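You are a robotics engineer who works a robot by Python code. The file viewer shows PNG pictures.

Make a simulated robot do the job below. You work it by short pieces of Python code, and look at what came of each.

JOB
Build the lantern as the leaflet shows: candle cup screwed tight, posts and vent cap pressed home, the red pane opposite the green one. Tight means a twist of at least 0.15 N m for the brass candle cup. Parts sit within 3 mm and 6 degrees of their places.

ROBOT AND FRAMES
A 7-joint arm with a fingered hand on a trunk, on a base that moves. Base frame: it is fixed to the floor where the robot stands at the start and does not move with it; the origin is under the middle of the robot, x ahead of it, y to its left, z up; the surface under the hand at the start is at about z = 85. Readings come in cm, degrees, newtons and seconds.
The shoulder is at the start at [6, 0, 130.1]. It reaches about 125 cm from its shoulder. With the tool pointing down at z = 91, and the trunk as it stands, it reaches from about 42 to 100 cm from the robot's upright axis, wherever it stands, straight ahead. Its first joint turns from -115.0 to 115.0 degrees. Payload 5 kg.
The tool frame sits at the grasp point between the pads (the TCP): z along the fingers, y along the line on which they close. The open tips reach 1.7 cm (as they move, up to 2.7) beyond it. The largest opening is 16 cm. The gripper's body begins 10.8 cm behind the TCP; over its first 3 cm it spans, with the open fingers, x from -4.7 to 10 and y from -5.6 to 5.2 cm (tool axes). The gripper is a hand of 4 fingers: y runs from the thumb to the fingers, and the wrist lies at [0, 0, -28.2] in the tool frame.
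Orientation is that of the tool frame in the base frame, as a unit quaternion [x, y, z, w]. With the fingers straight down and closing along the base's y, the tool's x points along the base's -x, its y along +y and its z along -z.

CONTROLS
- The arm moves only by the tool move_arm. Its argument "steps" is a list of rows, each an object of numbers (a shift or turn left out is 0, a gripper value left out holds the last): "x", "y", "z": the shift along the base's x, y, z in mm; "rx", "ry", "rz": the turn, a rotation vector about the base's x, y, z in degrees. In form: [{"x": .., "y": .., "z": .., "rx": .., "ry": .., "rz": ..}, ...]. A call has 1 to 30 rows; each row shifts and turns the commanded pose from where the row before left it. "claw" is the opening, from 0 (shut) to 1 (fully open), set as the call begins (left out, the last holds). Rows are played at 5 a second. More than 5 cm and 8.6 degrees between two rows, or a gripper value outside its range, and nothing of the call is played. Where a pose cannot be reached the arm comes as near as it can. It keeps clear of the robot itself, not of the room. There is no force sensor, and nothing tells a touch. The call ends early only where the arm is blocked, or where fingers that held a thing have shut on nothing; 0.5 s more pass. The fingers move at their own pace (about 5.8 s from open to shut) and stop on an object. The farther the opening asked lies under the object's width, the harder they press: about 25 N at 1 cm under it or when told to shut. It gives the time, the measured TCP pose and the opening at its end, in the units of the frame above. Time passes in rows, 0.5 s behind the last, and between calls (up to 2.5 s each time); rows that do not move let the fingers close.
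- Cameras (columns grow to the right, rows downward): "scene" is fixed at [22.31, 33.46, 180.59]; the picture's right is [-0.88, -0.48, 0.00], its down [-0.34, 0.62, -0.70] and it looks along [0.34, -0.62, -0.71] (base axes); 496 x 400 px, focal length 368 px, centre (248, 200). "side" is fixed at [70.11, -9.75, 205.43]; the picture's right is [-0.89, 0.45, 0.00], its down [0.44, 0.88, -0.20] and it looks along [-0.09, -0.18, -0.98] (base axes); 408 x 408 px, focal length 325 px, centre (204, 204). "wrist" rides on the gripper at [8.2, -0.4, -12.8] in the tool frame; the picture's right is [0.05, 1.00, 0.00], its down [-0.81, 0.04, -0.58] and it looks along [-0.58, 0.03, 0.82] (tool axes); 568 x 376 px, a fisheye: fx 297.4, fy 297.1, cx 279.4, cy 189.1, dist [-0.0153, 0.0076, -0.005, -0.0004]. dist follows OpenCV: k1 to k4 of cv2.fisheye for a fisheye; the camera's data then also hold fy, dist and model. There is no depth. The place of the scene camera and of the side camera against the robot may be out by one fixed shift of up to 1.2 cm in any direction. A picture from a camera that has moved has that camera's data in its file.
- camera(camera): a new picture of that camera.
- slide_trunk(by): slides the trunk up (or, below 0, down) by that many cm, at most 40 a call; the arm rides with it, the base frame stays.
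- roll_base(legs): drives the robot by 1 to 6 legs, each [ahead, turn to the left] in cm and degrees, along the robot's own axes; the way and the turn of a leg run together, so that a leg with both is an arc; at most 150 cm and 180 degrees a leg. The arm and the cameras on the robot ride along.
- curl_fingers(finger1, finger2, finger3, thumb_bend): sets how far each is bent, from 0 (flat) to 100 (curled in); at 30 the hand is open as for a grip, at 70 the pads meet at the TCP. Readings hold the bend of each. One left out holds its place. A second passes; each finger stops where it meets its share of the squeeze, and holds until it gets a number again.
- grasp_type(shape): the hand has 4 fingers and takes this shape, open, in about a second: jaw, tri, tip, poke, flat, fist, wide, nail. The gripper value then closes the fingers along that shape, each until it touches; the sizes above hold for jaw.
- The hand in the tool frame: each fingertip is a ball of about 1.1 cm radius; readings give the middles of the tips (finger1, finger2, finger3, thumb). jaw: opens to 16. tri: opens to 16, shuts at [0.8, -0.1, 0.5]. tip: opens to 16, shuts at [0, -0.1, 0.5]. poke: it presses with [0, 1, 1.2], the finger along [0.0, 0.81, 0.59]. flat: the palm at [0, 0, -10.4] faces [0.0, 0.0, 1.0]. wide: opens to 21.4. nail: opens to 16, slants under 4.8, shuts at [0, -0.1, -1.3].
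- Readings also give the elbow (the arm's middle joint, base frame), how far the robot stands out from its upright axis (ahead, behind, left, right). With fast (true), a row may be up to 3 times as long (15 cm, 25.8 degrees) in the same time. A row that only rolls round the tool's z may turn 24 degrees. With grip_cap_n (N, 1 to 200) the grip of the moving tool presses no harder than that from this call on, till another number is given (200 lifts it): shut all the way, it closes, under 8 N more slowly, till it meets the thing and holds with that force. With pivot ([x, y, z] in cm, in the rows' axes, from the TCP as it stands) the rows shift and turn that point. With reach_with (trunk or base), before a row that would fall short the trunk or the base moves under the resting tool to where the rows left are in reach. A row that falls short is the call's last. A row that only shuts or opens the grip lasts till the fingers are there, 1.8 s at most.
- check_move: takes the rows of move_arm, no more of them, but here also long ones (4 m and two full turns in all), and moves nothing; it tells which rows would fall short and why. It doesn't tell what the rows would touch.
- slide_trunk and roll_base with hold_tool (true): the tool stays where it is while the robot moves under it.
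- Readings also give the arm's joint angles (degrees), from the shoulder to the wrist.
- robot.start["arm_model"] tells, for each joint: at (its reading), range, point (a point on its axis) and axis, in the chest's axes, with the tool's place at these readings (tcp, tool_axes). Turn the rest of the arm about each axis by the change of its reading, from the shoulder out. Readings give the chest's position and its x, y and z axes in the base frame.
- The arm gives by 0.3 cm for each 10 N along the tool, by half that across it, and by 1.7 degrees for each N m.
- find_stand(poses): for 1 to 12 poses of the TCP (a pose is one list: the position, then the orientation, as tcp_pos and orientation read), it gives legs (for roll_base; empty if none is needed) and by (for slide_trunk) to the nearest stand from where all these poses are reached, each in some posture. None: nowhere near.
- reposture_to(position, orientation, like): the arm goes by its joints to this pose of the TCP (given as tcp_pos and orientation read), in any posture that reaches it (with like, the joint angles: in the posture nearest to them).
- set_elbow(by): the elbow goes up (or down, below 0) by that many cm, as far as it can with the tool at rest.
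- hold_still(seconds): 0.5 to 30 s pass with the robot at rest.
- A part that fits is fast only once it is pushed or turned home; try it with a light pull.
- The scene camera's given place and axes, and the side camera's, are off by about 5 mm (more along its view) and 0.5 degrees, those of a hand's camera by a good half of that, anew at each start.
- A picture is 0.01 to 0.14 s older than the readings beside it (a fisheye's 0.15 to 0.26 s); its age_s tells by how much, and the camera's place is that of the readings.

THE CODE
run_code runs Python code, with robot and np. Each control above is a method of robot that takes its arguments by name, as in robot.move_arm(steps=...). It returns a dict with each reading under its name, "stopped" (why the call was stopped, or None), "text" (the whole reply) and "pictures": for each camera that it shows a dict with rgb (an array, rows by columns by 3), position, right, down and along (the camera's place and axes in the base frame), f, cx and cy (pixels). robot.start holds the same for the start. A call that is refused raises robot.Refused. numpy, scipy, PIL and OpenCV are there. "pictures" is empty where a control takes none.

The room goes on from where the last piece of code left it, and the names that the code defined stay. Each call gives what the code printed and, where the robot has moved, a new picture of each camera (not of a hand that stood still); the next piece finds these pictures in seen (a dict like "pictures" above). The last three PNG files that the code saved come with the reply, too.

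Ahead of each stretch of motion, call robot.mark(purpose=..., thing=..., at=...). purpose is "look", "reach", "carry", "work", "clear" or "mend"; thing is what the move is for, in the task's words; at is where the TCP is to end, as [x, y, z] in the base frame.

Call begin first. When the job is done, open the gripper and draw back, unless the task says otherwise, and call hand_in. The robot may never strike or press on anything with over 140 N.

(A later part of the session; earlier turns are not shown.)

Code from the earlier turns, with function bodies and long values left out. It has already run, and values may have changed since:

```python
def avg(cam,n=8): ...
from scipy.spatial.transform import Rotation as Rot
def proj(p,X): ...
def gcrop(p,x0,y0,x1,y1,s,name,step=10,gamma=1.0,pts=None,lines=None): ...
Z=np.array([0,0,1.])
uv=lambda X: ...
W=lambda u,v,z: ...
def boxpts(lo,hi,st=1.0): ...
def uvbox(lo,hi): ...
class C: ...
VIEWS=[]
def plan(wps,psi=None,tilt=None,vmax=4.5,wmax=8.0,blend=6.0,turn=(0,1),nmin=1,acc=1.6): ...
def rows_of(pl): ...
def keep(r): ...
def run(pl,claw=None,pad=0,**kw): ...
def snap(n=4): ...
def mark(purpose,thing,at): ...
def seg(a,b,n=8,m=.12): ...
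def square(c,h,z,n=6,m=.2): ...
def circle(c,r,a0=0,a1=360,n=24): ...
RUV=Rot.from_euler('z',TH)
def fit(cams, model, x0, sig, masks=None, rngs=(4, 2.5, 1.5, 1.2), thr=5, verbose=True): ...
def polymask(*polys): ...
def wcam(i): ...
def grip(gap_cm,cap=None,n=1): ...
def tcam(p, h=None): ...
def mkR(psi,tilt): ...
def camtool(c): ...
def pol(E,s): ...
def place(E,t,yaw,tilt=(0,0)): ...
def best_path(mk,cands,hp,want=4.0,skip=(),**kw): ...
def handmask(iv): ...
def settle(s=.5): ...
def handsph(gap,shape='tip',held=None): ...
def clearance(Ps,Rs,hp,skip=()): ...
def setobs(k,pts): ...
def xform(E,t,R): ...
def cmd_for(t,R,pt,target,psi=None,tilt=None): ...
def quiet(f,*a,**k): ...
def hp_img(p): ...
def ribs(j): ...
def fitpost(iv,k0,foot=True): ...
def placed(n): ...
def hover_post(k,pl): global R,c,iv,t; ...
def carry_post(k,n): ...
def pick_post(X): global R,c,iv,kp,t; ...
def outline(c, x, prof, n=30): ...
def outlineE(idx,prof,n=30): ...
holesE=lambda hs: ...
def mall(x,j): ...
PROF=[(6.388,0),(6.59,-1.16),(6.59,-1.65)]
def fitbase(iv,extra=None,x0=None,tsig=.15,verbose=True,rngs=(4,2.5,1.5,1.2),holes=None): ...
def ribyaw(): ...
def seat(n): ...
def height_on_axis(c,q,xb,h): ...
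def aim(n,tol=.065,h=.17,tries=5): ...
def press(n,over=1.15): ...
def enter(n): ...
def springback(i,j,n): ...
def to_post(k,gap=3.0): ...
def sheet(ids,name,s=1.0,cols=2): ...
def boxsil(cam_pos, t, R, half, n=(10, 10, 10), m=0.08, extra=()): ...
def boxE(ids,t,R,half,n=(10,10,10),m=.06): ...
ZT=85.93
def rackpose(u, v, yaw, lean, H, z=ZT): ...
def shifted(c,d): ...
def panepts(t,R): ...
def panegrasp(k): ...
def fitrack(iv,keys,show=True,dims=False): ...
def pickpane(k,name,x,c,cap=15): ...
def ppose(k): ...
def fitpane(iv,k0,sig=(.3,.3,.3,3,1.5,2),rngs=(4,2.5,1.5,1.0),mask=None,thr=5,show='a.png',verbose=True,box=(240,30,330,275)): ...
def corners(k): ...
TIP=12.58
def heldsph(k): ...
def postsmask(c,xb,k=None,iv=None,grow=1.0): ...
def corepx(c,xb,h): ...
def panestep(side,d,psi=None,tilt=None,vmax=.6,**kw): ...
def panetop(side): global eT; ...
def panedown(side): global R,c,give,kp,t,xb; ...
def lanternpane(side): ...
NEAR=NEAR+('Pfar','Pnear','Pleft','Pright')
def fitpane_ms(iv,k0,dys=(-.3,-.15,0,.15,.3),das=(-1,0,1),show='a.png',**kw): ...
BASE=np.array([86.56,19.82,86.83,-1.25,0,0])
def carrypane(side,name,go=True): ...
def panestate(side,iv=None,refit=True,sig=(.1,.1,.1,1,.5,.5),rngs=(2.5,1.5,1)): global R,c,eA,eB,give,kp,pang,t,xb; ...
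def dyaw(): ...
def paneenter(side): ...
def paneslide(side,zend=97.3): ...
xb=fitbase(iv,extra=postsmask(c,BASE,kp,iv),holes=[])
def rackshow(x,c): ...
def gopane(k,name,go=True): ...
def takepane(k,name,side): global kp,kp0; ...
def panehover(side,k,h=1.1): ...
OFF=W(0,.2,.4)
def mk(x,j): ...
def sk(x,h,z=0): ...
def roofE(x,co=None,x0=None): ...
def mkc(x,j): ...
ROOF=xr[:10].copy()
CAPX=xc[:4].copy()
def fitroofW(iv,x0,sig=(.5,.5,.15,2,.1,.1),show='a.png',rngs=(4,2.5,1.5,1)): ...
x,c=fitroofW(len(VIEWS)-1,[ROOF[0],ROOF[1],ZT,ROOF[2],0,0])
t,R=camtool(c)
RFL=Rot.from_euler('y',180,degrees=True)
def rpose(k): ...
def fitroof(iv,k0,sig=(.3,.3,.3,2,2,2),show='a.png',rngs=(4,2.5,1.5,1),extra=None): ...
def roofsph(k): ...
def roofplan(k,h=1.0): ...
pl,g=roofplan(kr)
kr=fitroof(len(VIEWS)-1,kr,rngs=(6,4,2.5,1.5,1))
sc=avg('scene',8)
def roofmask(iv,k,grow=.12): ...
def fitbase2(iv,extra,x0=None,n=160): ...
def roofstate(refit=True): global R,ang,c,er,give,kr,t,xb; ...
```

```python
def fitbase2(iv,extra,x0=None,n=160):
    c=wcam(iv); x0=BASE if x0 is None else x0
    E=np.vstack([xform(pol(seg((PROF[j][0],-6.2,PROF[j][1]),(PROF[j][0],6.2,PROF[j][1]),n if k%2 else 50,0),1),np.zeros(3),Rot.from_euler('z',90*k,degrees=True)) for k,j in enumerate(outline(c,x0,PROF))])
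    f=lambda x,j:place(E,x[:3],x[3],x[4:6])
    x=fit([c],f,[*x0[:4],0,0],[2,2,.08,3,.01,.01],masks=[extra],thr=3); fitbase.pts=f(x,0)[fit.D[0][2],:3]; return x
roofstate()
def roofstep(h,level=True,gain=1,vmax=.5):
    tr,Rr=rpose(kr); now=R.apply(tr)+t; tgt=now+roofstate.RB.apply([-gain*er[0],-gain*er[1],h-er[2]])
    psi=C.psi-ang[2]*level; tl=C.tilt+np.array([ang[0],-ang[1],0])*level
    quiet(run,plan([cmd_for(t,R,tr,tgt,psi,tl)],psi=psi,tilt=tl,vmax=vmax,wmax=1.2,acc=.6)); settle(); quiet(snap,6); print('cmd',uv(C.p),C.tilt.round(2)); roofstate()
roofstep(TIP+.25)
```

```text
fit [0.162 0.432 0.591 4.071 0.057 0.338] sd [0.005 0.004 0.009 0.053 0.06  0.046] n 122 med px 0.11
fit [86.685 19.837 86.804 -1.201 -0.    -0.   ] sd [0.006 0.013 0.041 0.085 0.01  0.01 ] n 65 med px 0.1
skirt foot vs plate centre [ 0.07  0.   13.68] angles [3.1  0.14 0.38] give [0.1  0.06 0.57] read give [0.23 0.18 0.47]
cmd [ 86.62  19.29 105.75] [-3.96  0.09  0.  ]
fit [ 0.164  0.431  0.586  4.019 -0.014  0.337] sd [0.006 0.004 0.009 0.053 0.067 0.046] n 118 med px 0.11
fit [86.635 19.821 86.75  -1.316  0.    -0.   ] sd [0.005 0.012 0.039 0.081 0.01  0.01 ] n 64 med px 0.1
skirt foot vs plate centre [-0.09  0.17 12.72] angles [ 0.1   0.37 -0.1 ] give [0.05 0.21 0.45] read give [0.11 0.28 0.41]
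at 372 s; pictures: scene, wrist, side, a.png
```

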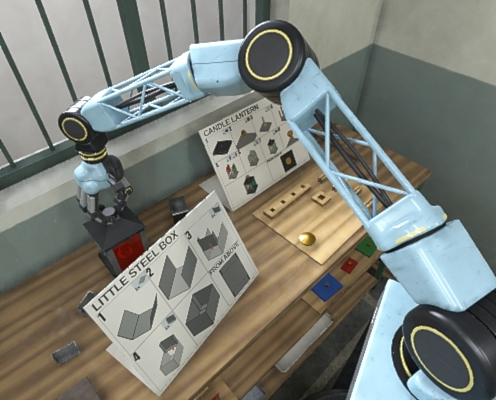

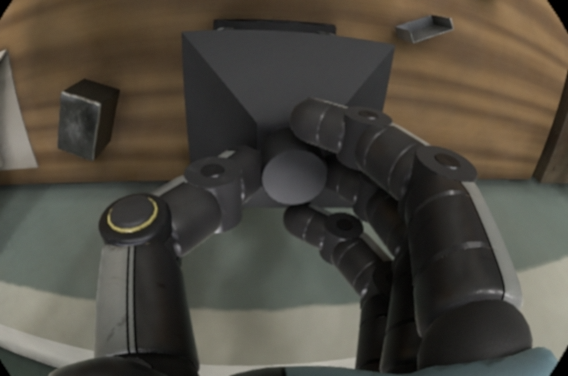

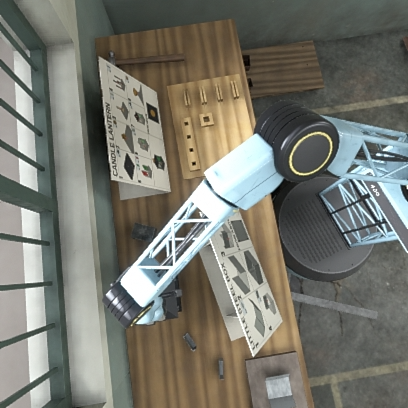

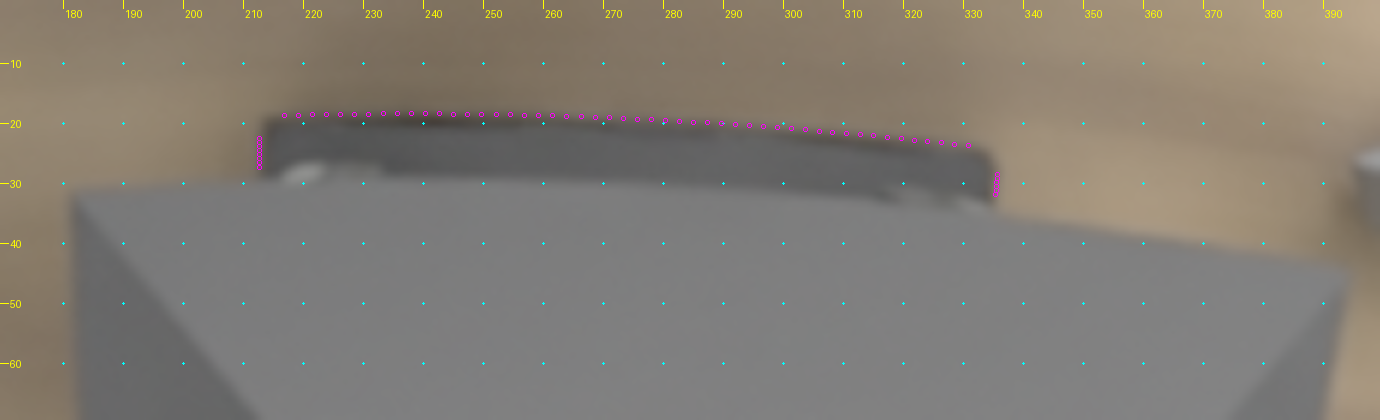

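```python
p1=C.p+roofstate.RB.apply([.06,-.16,-.04])
quiet(run,plan([p1,p1-Z*.75],vmax=.2,acc=.6,blend=.03)); settle(); quiet(snap,6); print('cmd',uv(C.p)); roofstate()
sc=avg('scene',8); gcrop(sc,70,170,170,285,10,'c.png',step=10,gamma=.6)
```

```text
cmd [ 86.67  19.13 104.96]
fit [ 0.162  0.431  0.59   4.027 -0.01   0.362] sd [0.006 0.004 0.01  0.053 0.068 0.046] n 119 med px 0.11
fit [86.557 19.89  86.76  -1.449  0.    -0.   ] sd [0.006 0.013 0.038 0.091 0.01  0.01 ] n 63 med px 0.1
skirt foot vs plate centre [ 0.01 -0.03 11.95] angles [ 0.1   0.39 -0.07] give [0.09 0.18 0.47] read give [0.13 0.24 0.35]
at 374 s; pictures: scene, wrist, side, a.png, c.png
```

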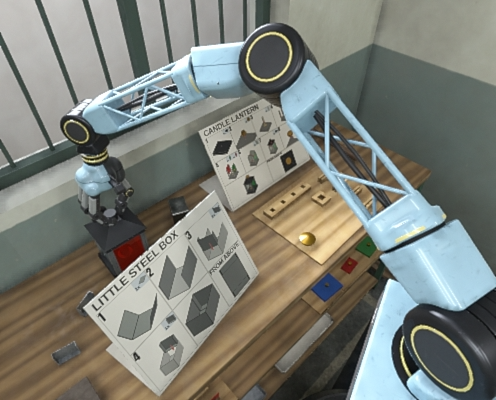

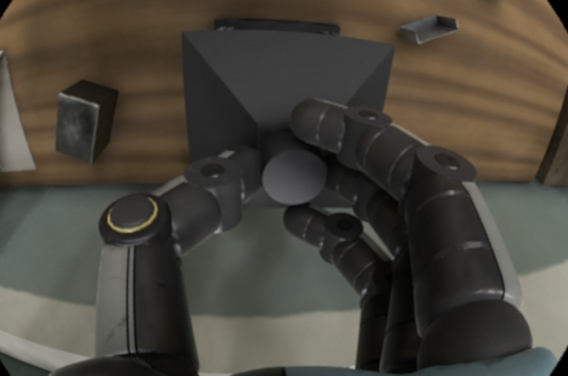

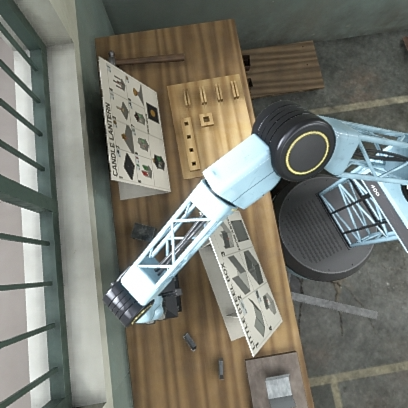

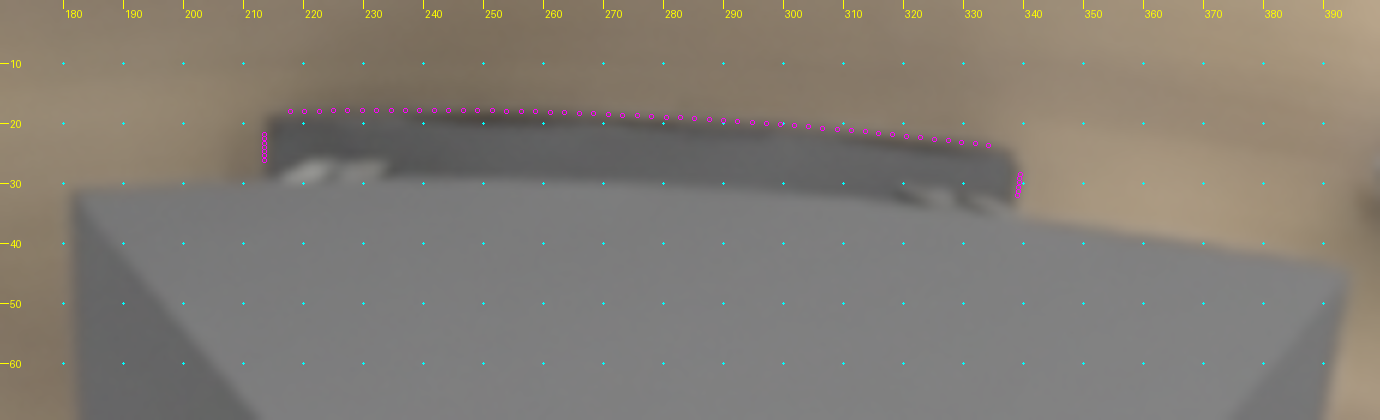

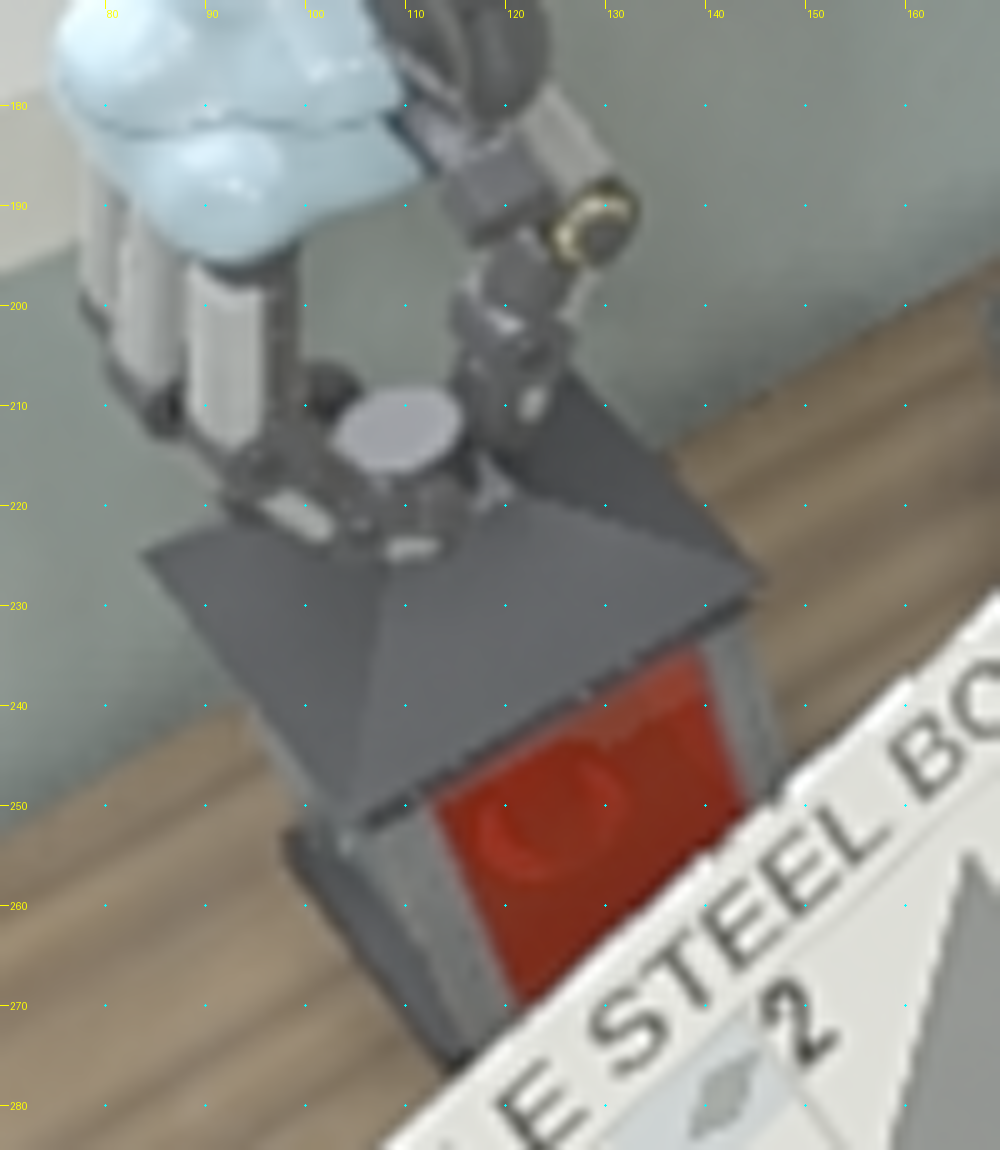

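```python
quiet(run,plan([C.p-Z*.85],vmax=.2,acc=.6)); settle(); quiet(snap,6); print('cmd',uv(C.p)); roofstate(); print(C.last['fingertips'])
```

```text
cmd [ 86.67  19.13 104.11]
fit [ 0.164  0.442  0.545  4.08  -0.412  0.293] sd [0.006 0.004 0.009 0.053 0.065 0.046] n 117 med px 0.12
fit [86.624 19.804 86.735 -1.334  0.    -0.   ] sd [0.005 0.013 0.038 0.083 0.01  0.01 ] n 64 med px 0.1
skirt foot vs plate centre [ 0.08  0.04 11.44] angles [ 0.1  -0.1   0.03] give [0.11 0.24 0.76] read give [0.12 0.19 0.62]
[[3.04, 1.05, 0.32], [-0.01, 2.81, 0.81], [-3.06, 1.19, 0.3], [0.06, -2.21, 0.39]]
at 376 s; pictures: scene, wrist, side, a.png
```

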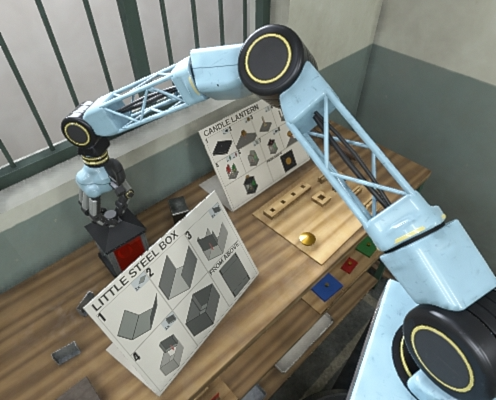

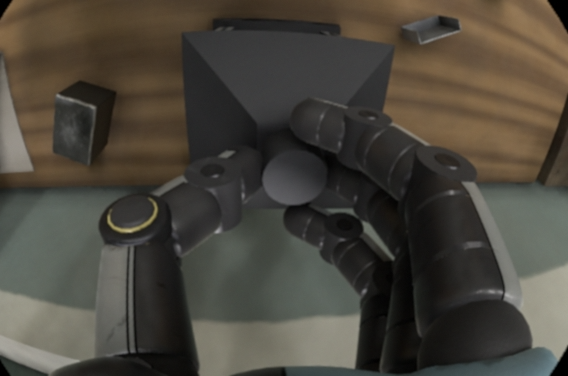

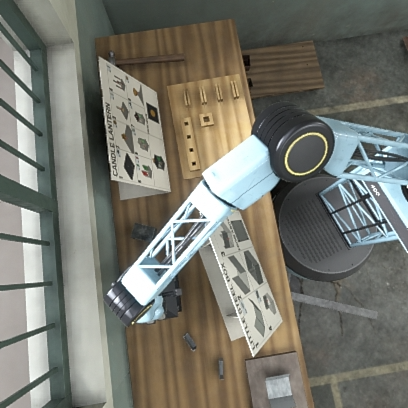

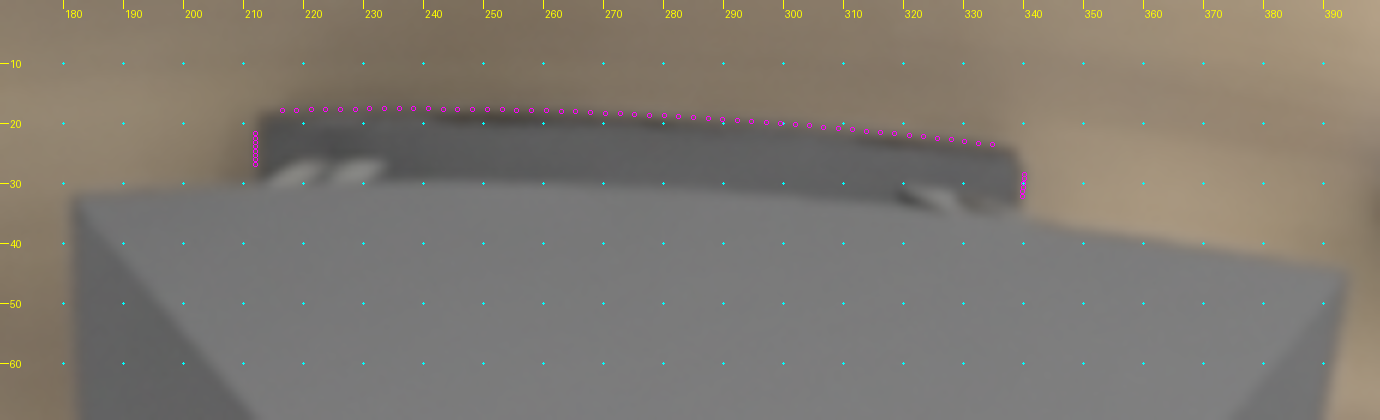

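```python
mark('clear','roof',C.p+Z*6); run(plan([C.p+Z*.3],vmax=.1,acc=.6),claw=4.6/16,pad=3); settle(); snap(6); print(C.last['finger_gap'])
RMASK=handmask(len(VIEWS)-1); roofstate()
```

```text
t 378.5 stop None | tcp uv [ 86.68  19.49 104.8 ] cmd [ 86.67  19.13 104.41] err [0.01 0.36 0.39] roterr(uvz) [0.28 0.27 0.32] psi -19.3 gap 4.65 q [31.1, 62.5, 46.8, 72.5, -42.5, 61.7, -53.0]
view 147 cam in tool [  8.07  -0.41 -13.04] [-0.5751  0.0298  0.8174]
4.65
fit [ 0.072  0.423  0.639  4.09  -0.451  0.276] sd [0.005 0.003 0.008 0.053 0.05  0.05 ] n 127 med px 0.17
fit [86.609 19.939 86.766 -1.255  0.    -0.   ] sd [0.005 0.012 0.036 0.08  0.01  0.01 ] n 66 med px 0.1
skirt foot vs plate centre [ 0.07  0.02 11.43] angles [ 0.13 -0.04 -0.03] give [0.02 0.23 0.56] read give [0.01 0.36 0.38]
at 379 s; pictures: scene, wrist, side, a.png
```

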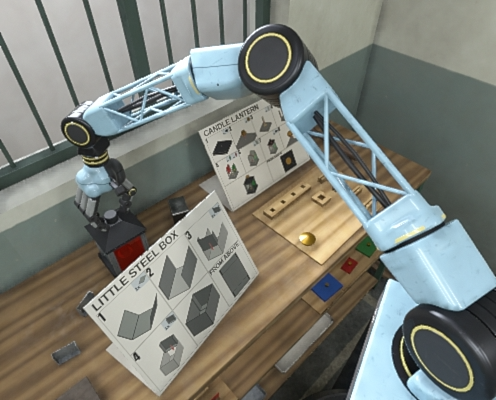

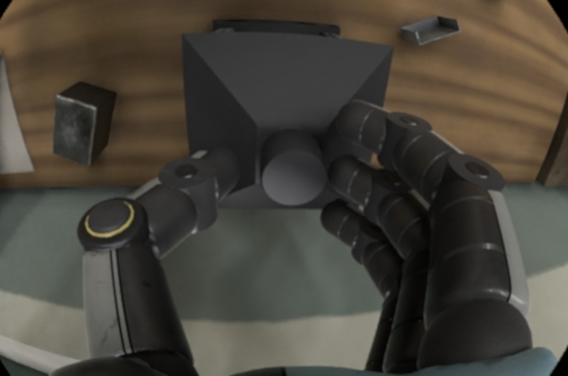

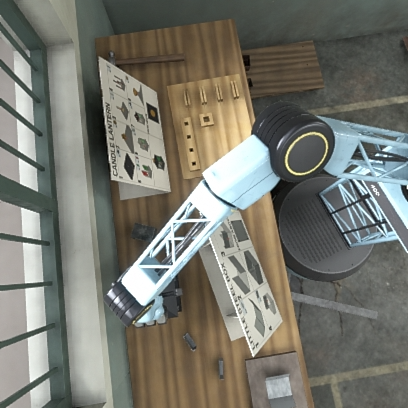

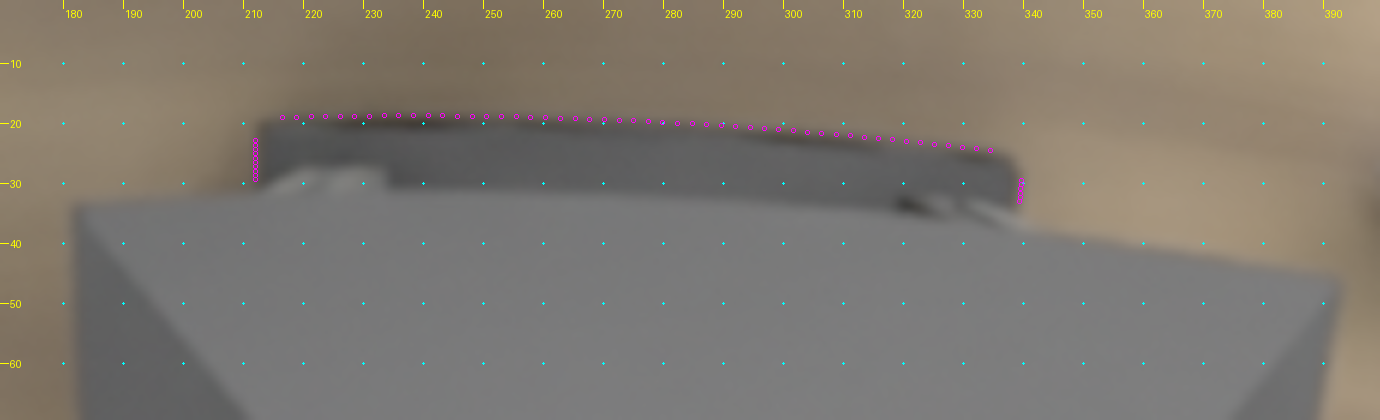

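```python
RZ=11.42; ROOFOFF=np.array([.07,.02])
BASE=np.array([86.6,19.85,86.8,-1.3,0,0])
P=[(a*h,b*h,RZ+z) for z,h in[(0,6.05),(1.3,6.5),(2,5.5),(2.7,4.6),(3.4,3.6),(4.1,2.7),(4.7,1.9),(5.5,1.4),(6.3,1.4),(7,1.4)] for a in np.linspace(-1,1,11) for b in np.linspace(-1,1,11)]
setobs('Lroof',place(np.c_[np.array(P),np.tile([1,0,0],(len(P),1))],BASE[:3],BASE[3])[:,:3]); NEAR=NEAR+('Lroof','cap')
TLC=(-1.75,0,0); psi=-19.3; PINC=np.array([0,.0,.485]); CZ=1.55
g=W(CAPX[0],CAPX[1],ZT+CZ)-mkR(psi,TLC).apply(PINC)-OFF
print('at grasp',{a:b for a,b in clearance([g+OFF],[mkR(psi,TLC)],handsph(7,'tip')).items() if b<10})
print('here',{a:b for a,b in clearance([C.p+OFF],[C.R],handsph(16,'tip')).items() if b<10})
pl,cl=best_path(lambda u,v,z,dz:[C.p+Z*6.5,W(u,v,z),g+Z*dz,g+Z*3.5],[(u,v,z,dz) for u in(74,77,80,83) for v in(-6,-11,-16,-21) for z in(104,107,110) for dz in(8,)],handsph(8,'tip'),skip=NEAR+('wall',),psi=psi,tilt=TLC,blend=[3,15,5],turn=(.1,.85))
print({a:b for a,b in clearance(pl['Ps']+OFF,pl['Rs'],handsph(14,'tip')).items() if b<7}); tx=robot.check_move(steps=rows_of(pl))['text']; print(tx[:22])
```

```text
at grasp {'steel leaflet': 6.9, 'cap': 0.9}
here {'wall': 9.2, 'L0': 6.1, 'L1': 6.1, 'L2': 5.4, 'L3': 5.4, 'Pfar': 6.3, 'Pnear': 6.4, 'Pleft': 5.9, 'Pright': 5.5, 'Lroof': 4.0}
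via (77, -21, 104, 8) rows 20 {'steel leaflet': 4.6, 'lantern leaflet': 7.8, 'window': 12.0, 'box': 12.0}
{'steel leaflet': 4.4, 'L0': 6.1, 'L1': 6.1, 'L2': 6.0, 'L3': 6.1, 'Pleft': 6.1, 'Pright': 5.6, 'cap': 4.8, 'Lroof': 3.3}
every row is in reach
at 379 s; pictures: scene, wrist, side
```

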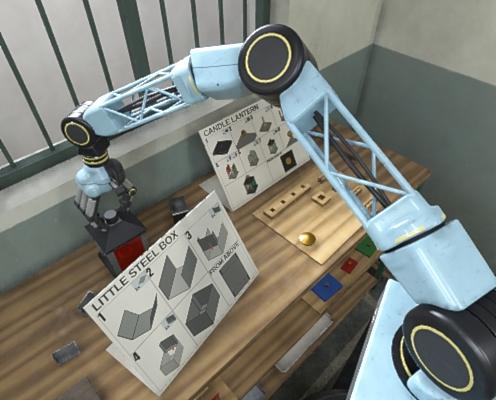

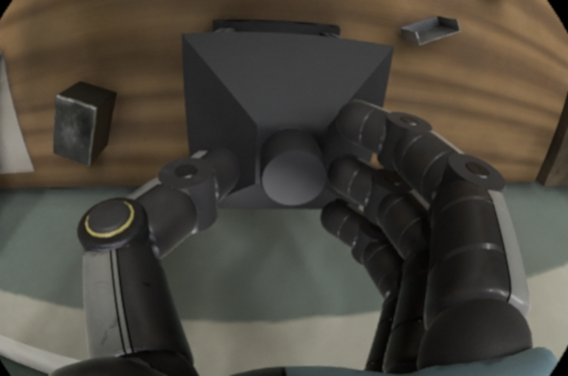

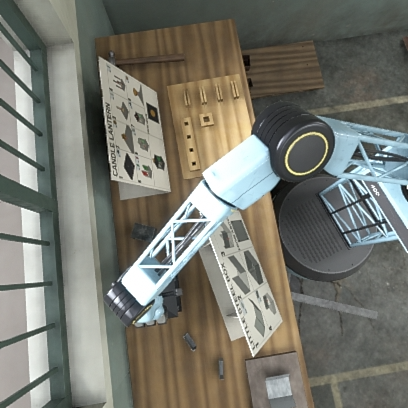

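```python
mark('reach','vent cap',g); r=robot.grasp_type(shape='tip'); keep(r)
run(pl,claw=7/16); settle(); snap(6); print(C.last['finger_gap'],C.last['fingertips'])
iv=len(VIEWS)-1; c=wcam(iv)
f=lambda x,j:place(circle((0,0,0),x[3],0,360,48),x[:3],0)
x=fit([c],f,[CAPX[0],CAPX[1],ZT+1.5,2.585],[.5,.5,.3,.008],masks=[handmask(iv)],rngs=(5,3,1.5,1),thr=6)
gcrop(c,170,60,420,240,5,'a.png',step=20,gamma=.9,pts=f(x,0)[fit.D[0][2],:3])
```

```text
t 384.4 stop None | tcp uv [ 51.71 -25.23  91.23] cmd [ 51.57 -25.69  91.06] err [0.13 0.46 0.17] roterr(uvz) [0.53 0.26 0.19] psi -19.3 gap 7.06 q [77.6, 50.4, 34.0, 121.8, -60.6, 27.9, -67.1]
view 148 cam in tool [  8.3   -0.52 -12.83] [-0.5744  0.0291  0.818 ]
7.06 [[2.99, 12.48, -1.42], [0.04, 4.46, 0.6], [-3.02, 12.52, -1.44], [-0.05, -4.74, 0.41]]
fit [ 51.621 -25.422  87.48    2.585] sd [0.027 0.005 0.054 0.008] n 48 med px 0.15
at 385 s; pictures: scene, wrist, side, a.png
```

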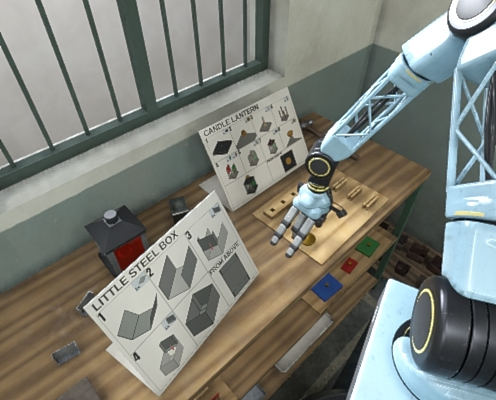

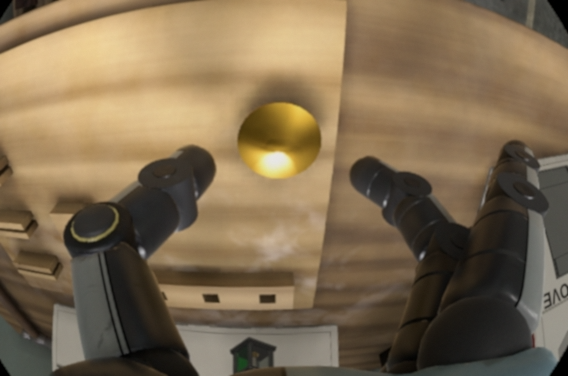

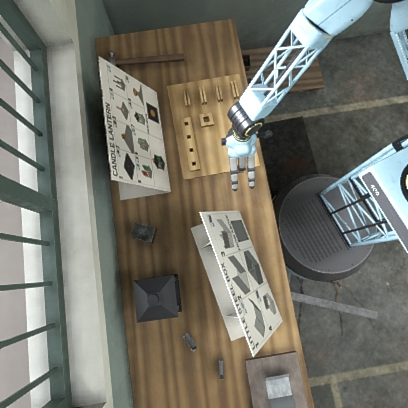

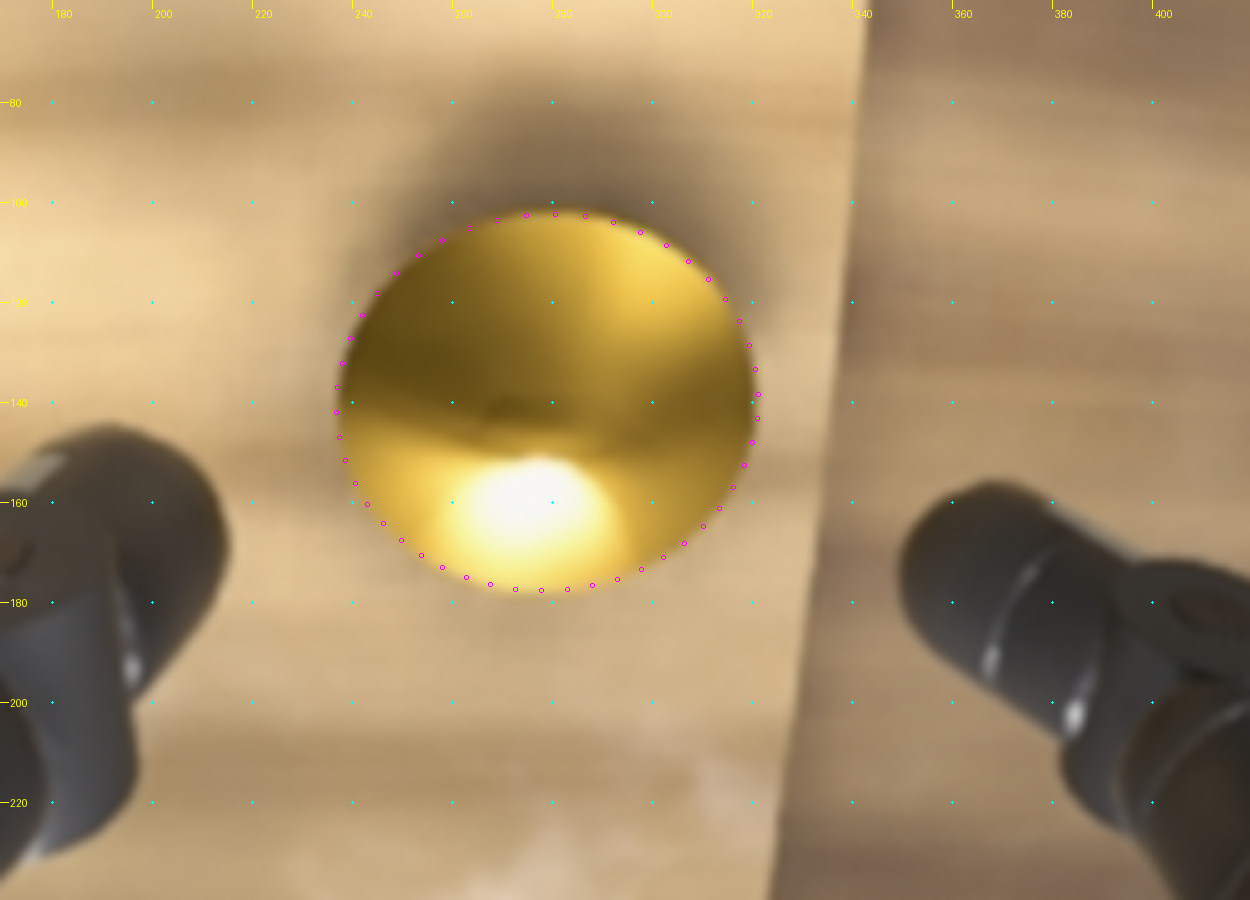

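```python
t,R=camtool(c); TLC=(-1.4,-.2,0); PINC=np.array([0,-.03,.485])
g=cmd_for(t,R,PINC,W(x[0],x[1],87.46),tilt=TLC); print(uv(g-C.p)); mark('reach','vent cap',g)
run(plan([g],tilt=TLC,vmax=1.2,acc=.6),claw=6.2/16); settle(); snap(6)
RC=2.585
def cpose(k): return np.array(k[:3]),Rot.from_rotvec(np.radians([k[3],k[4],0]))*RFL
def fitcap(iv,k0,sig=(.3,.3,.3,.1,.1),rngs=(5,3,1.5,1),show='a.png',cut=0,thr=6):
    p=tcam(VIEWS[iv]); E=circle((0,0,0),RC,0,360,90); E=E[np.abs(E[:,0])>=cut]; f=lambda x,j:xform(E,*cpose(x))
    k=fit([p],f,k0,sig,rngs=rngs,thr=thr); fitcap.pts=f(k,0)[fit.D[0][2],:3]
    if show: gcrop(p,170,80,420,260,5,show,step=20,gamma=.8,pts=fitcap.pts)
    return k
kc=fitcap(len(VIEWS)-1,[0,0,.5,1.9,0]); print(C.last['fingertips'])
```

```text
[-0.06 -0.1  -3.32]
t 386.4 stop None | tcp uv [ 51.63 -25.68  88.16] cmd [ 51.51 -25.79  87.74] err [0.12 0.11 0.42] roterr(uvz) [0.6  0.06 0.19] psi -19.3 gap 6.29 q [74.7, 52.7, 29.9, 120.9, -64.1, 24.5, -64.1]
view 149 cam in tool [  8.14  -0.36 -12.72] [-0.5755  0.0304  0.8172]
fit [ 0.039  0.153  0.622  1.964 -0.129] sd [0.008 0.003 0.012 0.091 0.09 ] n 89 med px 0.1
[[2.92, 12.18, -1.32], [-0.05, 4.06, 0.6], [-2.98, 12.22, -1.16], [0.01, -4.4, 0.42]]
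at 387 s; pictures: scene, wrist, side, a.png
```

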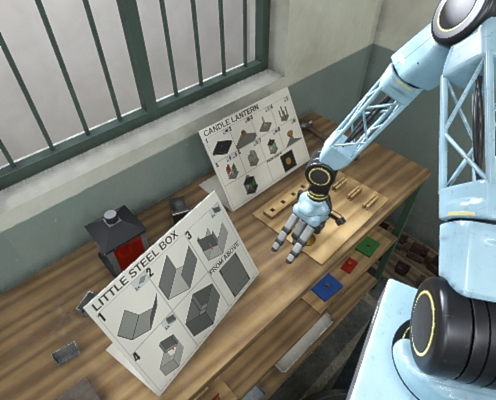

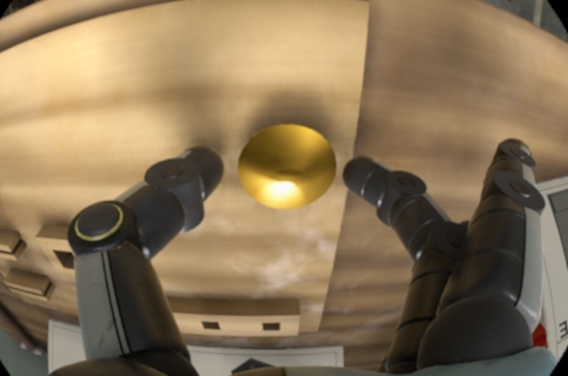

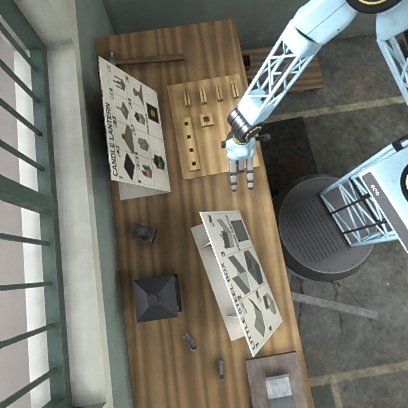

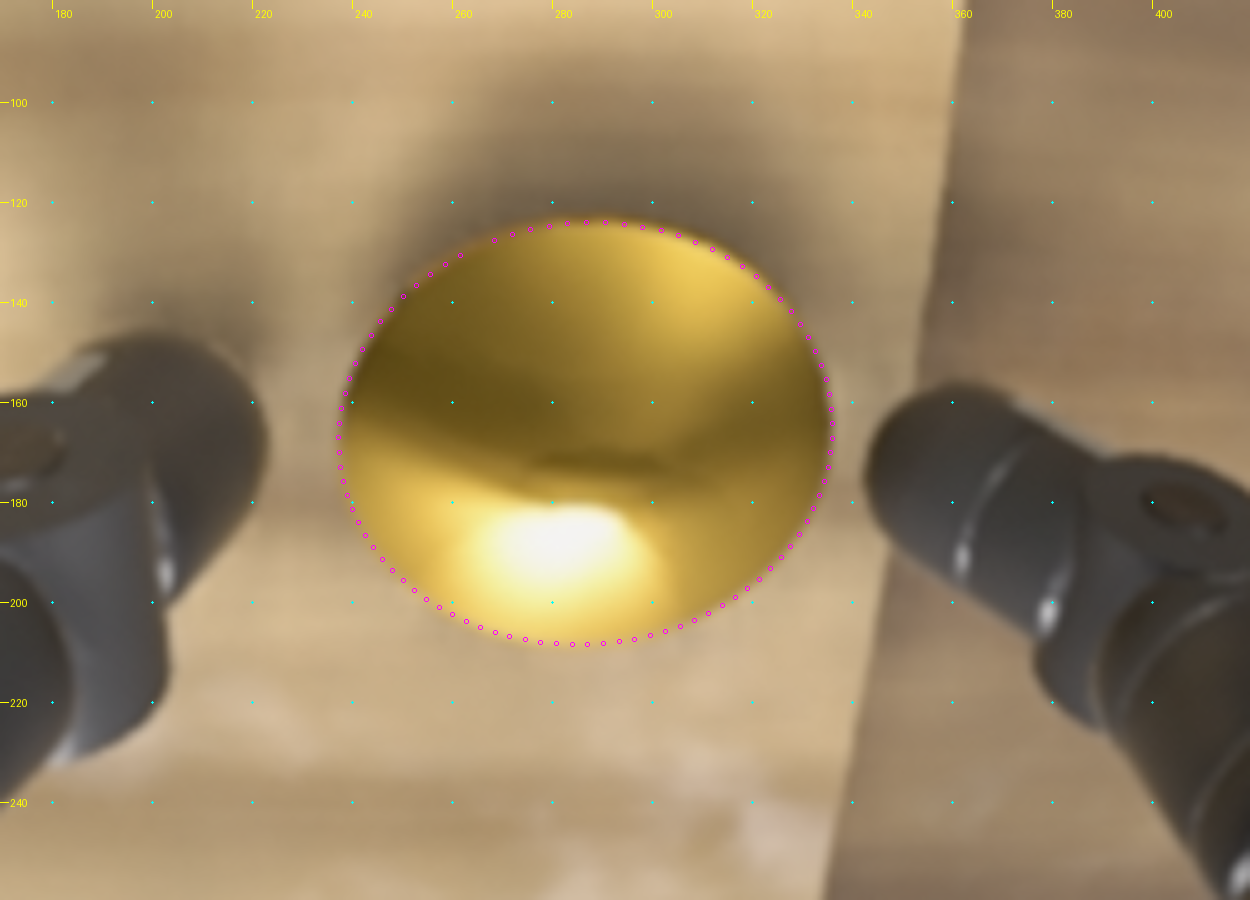

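```python
run(plan([C.p+W(0,.14,-.12)],acc=.6),claw=3.6/16,pad=5,grip_cap_n=200); settle(); snap(6); print(C.last['finger_gap'],C.last['fingertips'])
kc=fitcap(len(VIEWS)-1,[0.04,0,.5,1.9,0],sig=(.3,.3,.3,2,2),cut=1.0,show='b.png')
assert 4.4<C.last['finger_gap']<5.4
mark('carry','vent cap',W(BASE[0],BASE[1],106)); run(plan([C.p+Z*2.5],vmax=.9,acc=.5)); settle(); snap(6); print(C.last['finger_gap'],C.last['fingertips'])
kc=fitcap(len(VIEWS)-1,kc,sig=(.3,.3,.3,2,2),cut=1.0)
```

```text
t 388.4 stop None | tcp uv [ 51.71 -25.44  87.96] cmd [ 51.51 -25.65  87.62] err [0.2  0.22 0.34] roterr(uvz) [0.6  0.06 0.19] psi -19.3 gap 4.79 q [74.5, 52.8, 29.8, 120.8, -64.2, 24.4, -63.9]
view 150 cam in tool [  8.2   -0.52 -12.96] [-0.5767  0.0287  0.8164]
4.79 [[2.93, 9.85, 0.28], [-0.03, 3.23, 0.47], [-3.04, 10.17, 0.15], [0.05, -3.48, 0.53]]
fit [ 0.097  0.019  0.469  2.692 -1.118] sd [0.016 0.005 0.03  0.232 0.322] n 63 med px 0.11
t 390.4 stop None | tcp uv [ 51.72 -25.34  90.56] cmd [ 51.51 -25.65  90.12] err [0.21 0.31 0.44] roterr(uvz) [0.6  0.06 0.19] psi -19.3 gap 4.79 q [76.6, 50.7, 32.6, 121.8, -61.9, 26.5, -65.9]
view 151 cam in tool [  8.21  -0.45 -12.84] [-0.5765  0.0298  0.8165]
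4.79 [[3.04, 9.6, 0.34], [-0.03, 3.23, 0.47], [-3.04, 9.6, 0.4], [0.05, -3.48, 0.53]]
fit [ 0.108  0.     0.439  1.769 -0.823] sd [0.016 0.005 0.03  0.229 0.339] n 65 med px 0.11
at 391 s; pictures: scene, wrist, side, b.png, a.png
```

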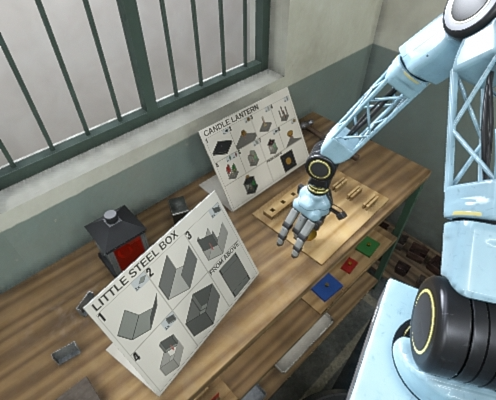

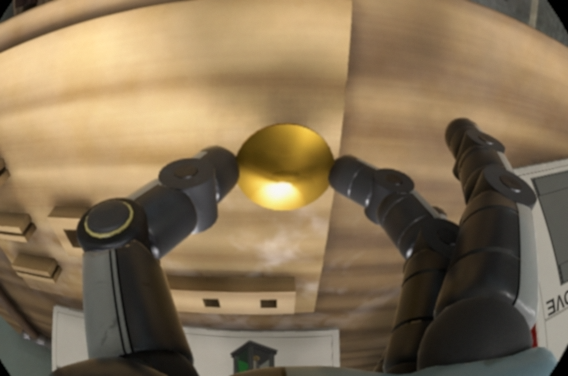

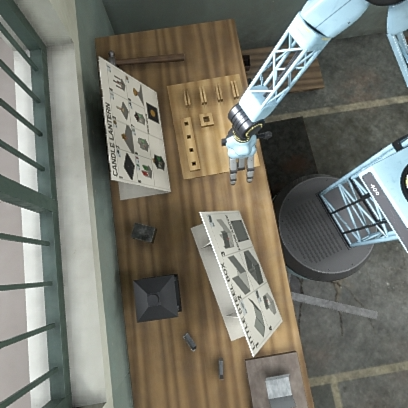

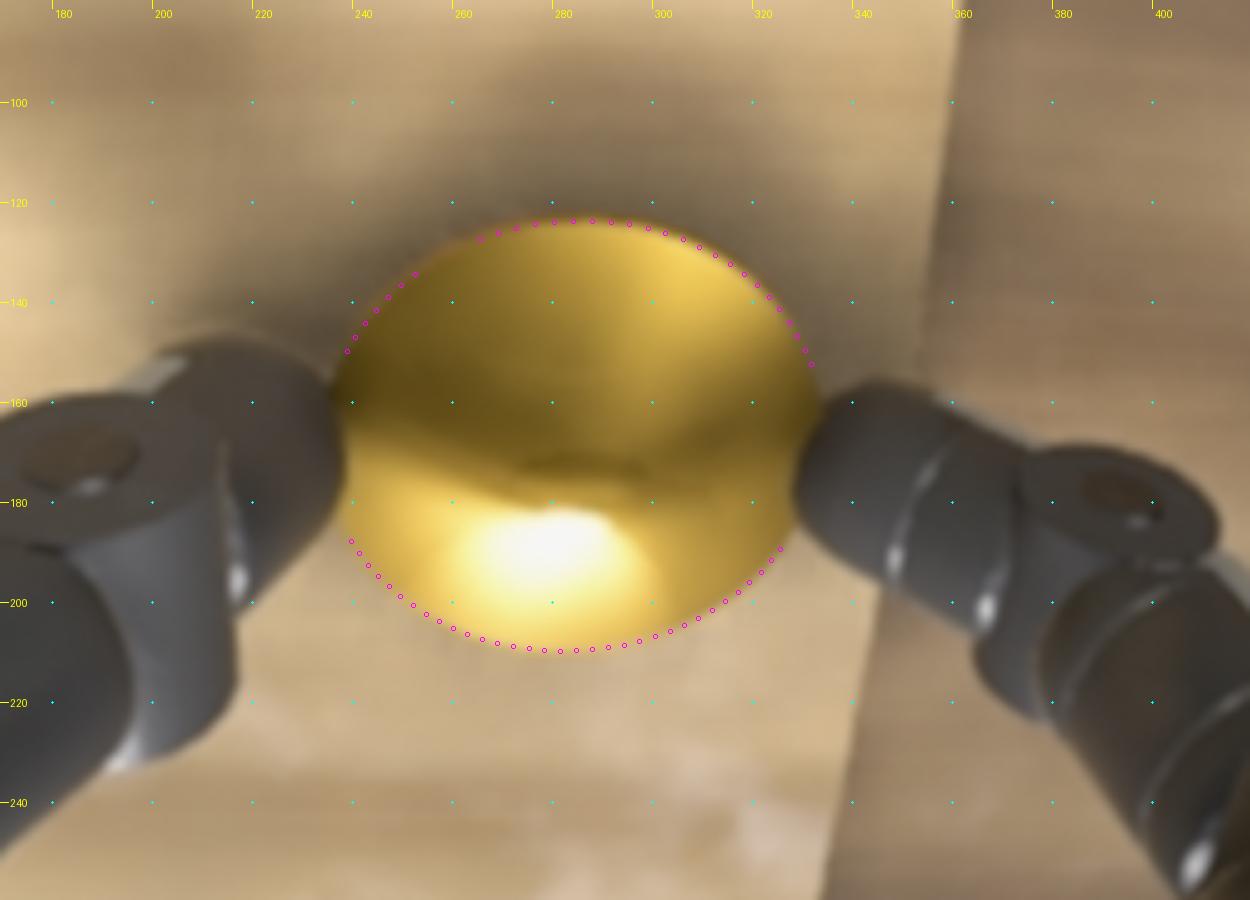

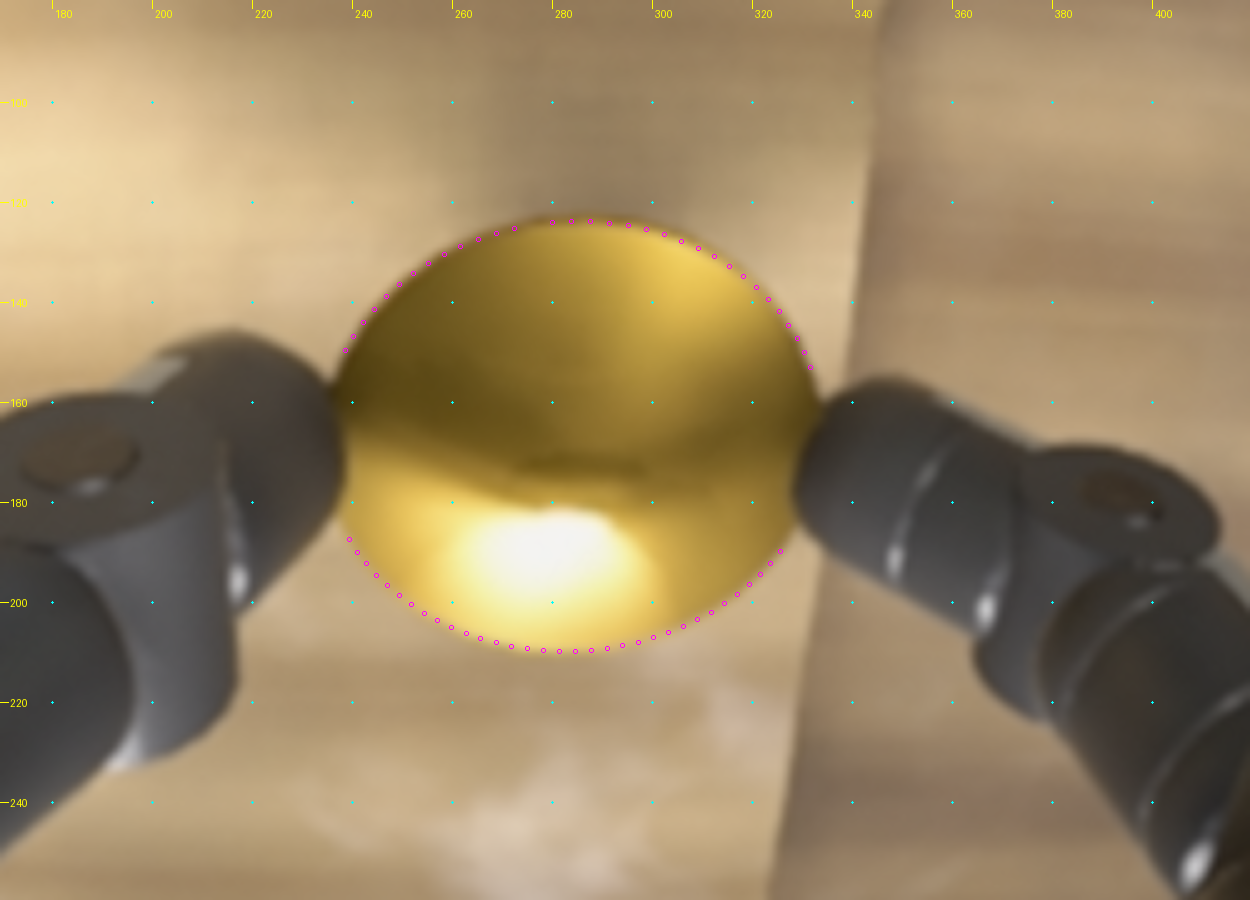

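```python
RC=2.595; SL=1.5; kc=fitcap(len(VIEWS)-1,[.06,0,.5,2,-.2],sig=(.3,.3,.3,.2,.2),cut=1.0,show=None); setobs('cap',None)
def capfoot(k): t,R=cpose(k); return t+R.apply([0,0,-SL])
OFF=W(.08,.22,.42); psi=-19.3; tl=(-1.75,0,0)
CH=W(BASE[0]+ROOFOFF[0],BASE[1]+ROOFOFF[1],BASE[2]+RZ+ROOF[6]); g=CH+Z*1.0-mkR(psi,tl).apply(capfoot(kc))-OFF; print(uv(g))
hp=handsph(5.2,'tip',held=((-2.2,-2.2,-.6),(2.2,2.2,2.0)))
pl,cl=best_path(lambda z0,u,v,z:[C.p+W(1,0,z0),W(u,v,z),g+W(-.2,-1,3.5),g],[(z0,u,v,z) for z0 in(5,) for u in(74,77,80,83) for v in(-6,-11,-16,-21) for z in(107,110,113)],hp,want=4.5,skip=NEAR,psi=psi,tilt=tl,blend=[4,15,4],acc=1.0,turn=(.15,.85))
cl=clearance(pl['Ps']+OFF,pl['Rs'],hp); print({a:b for a,b in cl.items() if b<8}); tx=robot.check_move(steps=rows_of(pl))['text']; print(tx[:22])
print([clearance([p+OFF],[R_],hp)['Lroof'] for p,R_ in zip(pl['Ps'],pl['Rs'])])
assert min(cl.values())>.8 and tx.startswith('every row')
mark('carry','vent cap',g-Z*2.3); run(pl); settle(); snap(6)
gcrop(wcam(len(VIEWS)-1),130,0,450,260,4,'a.png',step=20,gamma=.55)
```

```text
fit [ 0.099  0.003  0.447  1.918 -0.368] sd [0.012 0.005 0.02  0.152 0.173] n 64 med px 0.12
[ 86.68  19.64 107.76]
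via (5, 80, -21, 107) rows 21 {'steel leaflet': 5.5, 'lantern leaflet': 6.5, 'wall': 9.3, 'window': 12.0, 'box': 12.0}
{'steel leaflet': 5.3, 'lantern leaflet': 6.7, 'L0': 7.3, 'L1': 7.4, 'L2': 7.4, 'L3': 7.5, 'Pfar': 7.7, 'Pnear': 7.9, 'Pleft': 7.9, 'Pright': 7.6, 'Lroof': 0.9}
every row is in reach

[12.0, 12.0, 12.0, 12.0, 12.0, 12.0, 12.0, 12.0, 12.0, 12.0, 12.0, 12.0, 10.7, 7.5, 5.2, 4.0, 4.5, 4.0, 2.7, 1.4, 0.9]
t 395.5 stop None | tcp uv [ 86.95  19.81 108.13] cmd [ 86.68  19.64 107.76] err [0.28 0.17 0.37] roterr(uvz) [ 0.23 -0.02  0.07] psi -19.3 gap 4.79 q [29.5, 60.2, 46.1, 71.5, -42.0, 64.5, -52.3]
view 152 cam in tool [  8.31  -0.44 -12.89] [-0.5765  0.0292  0.8166]
at 396 s; pictures: scene, wrist, side, a.png
```

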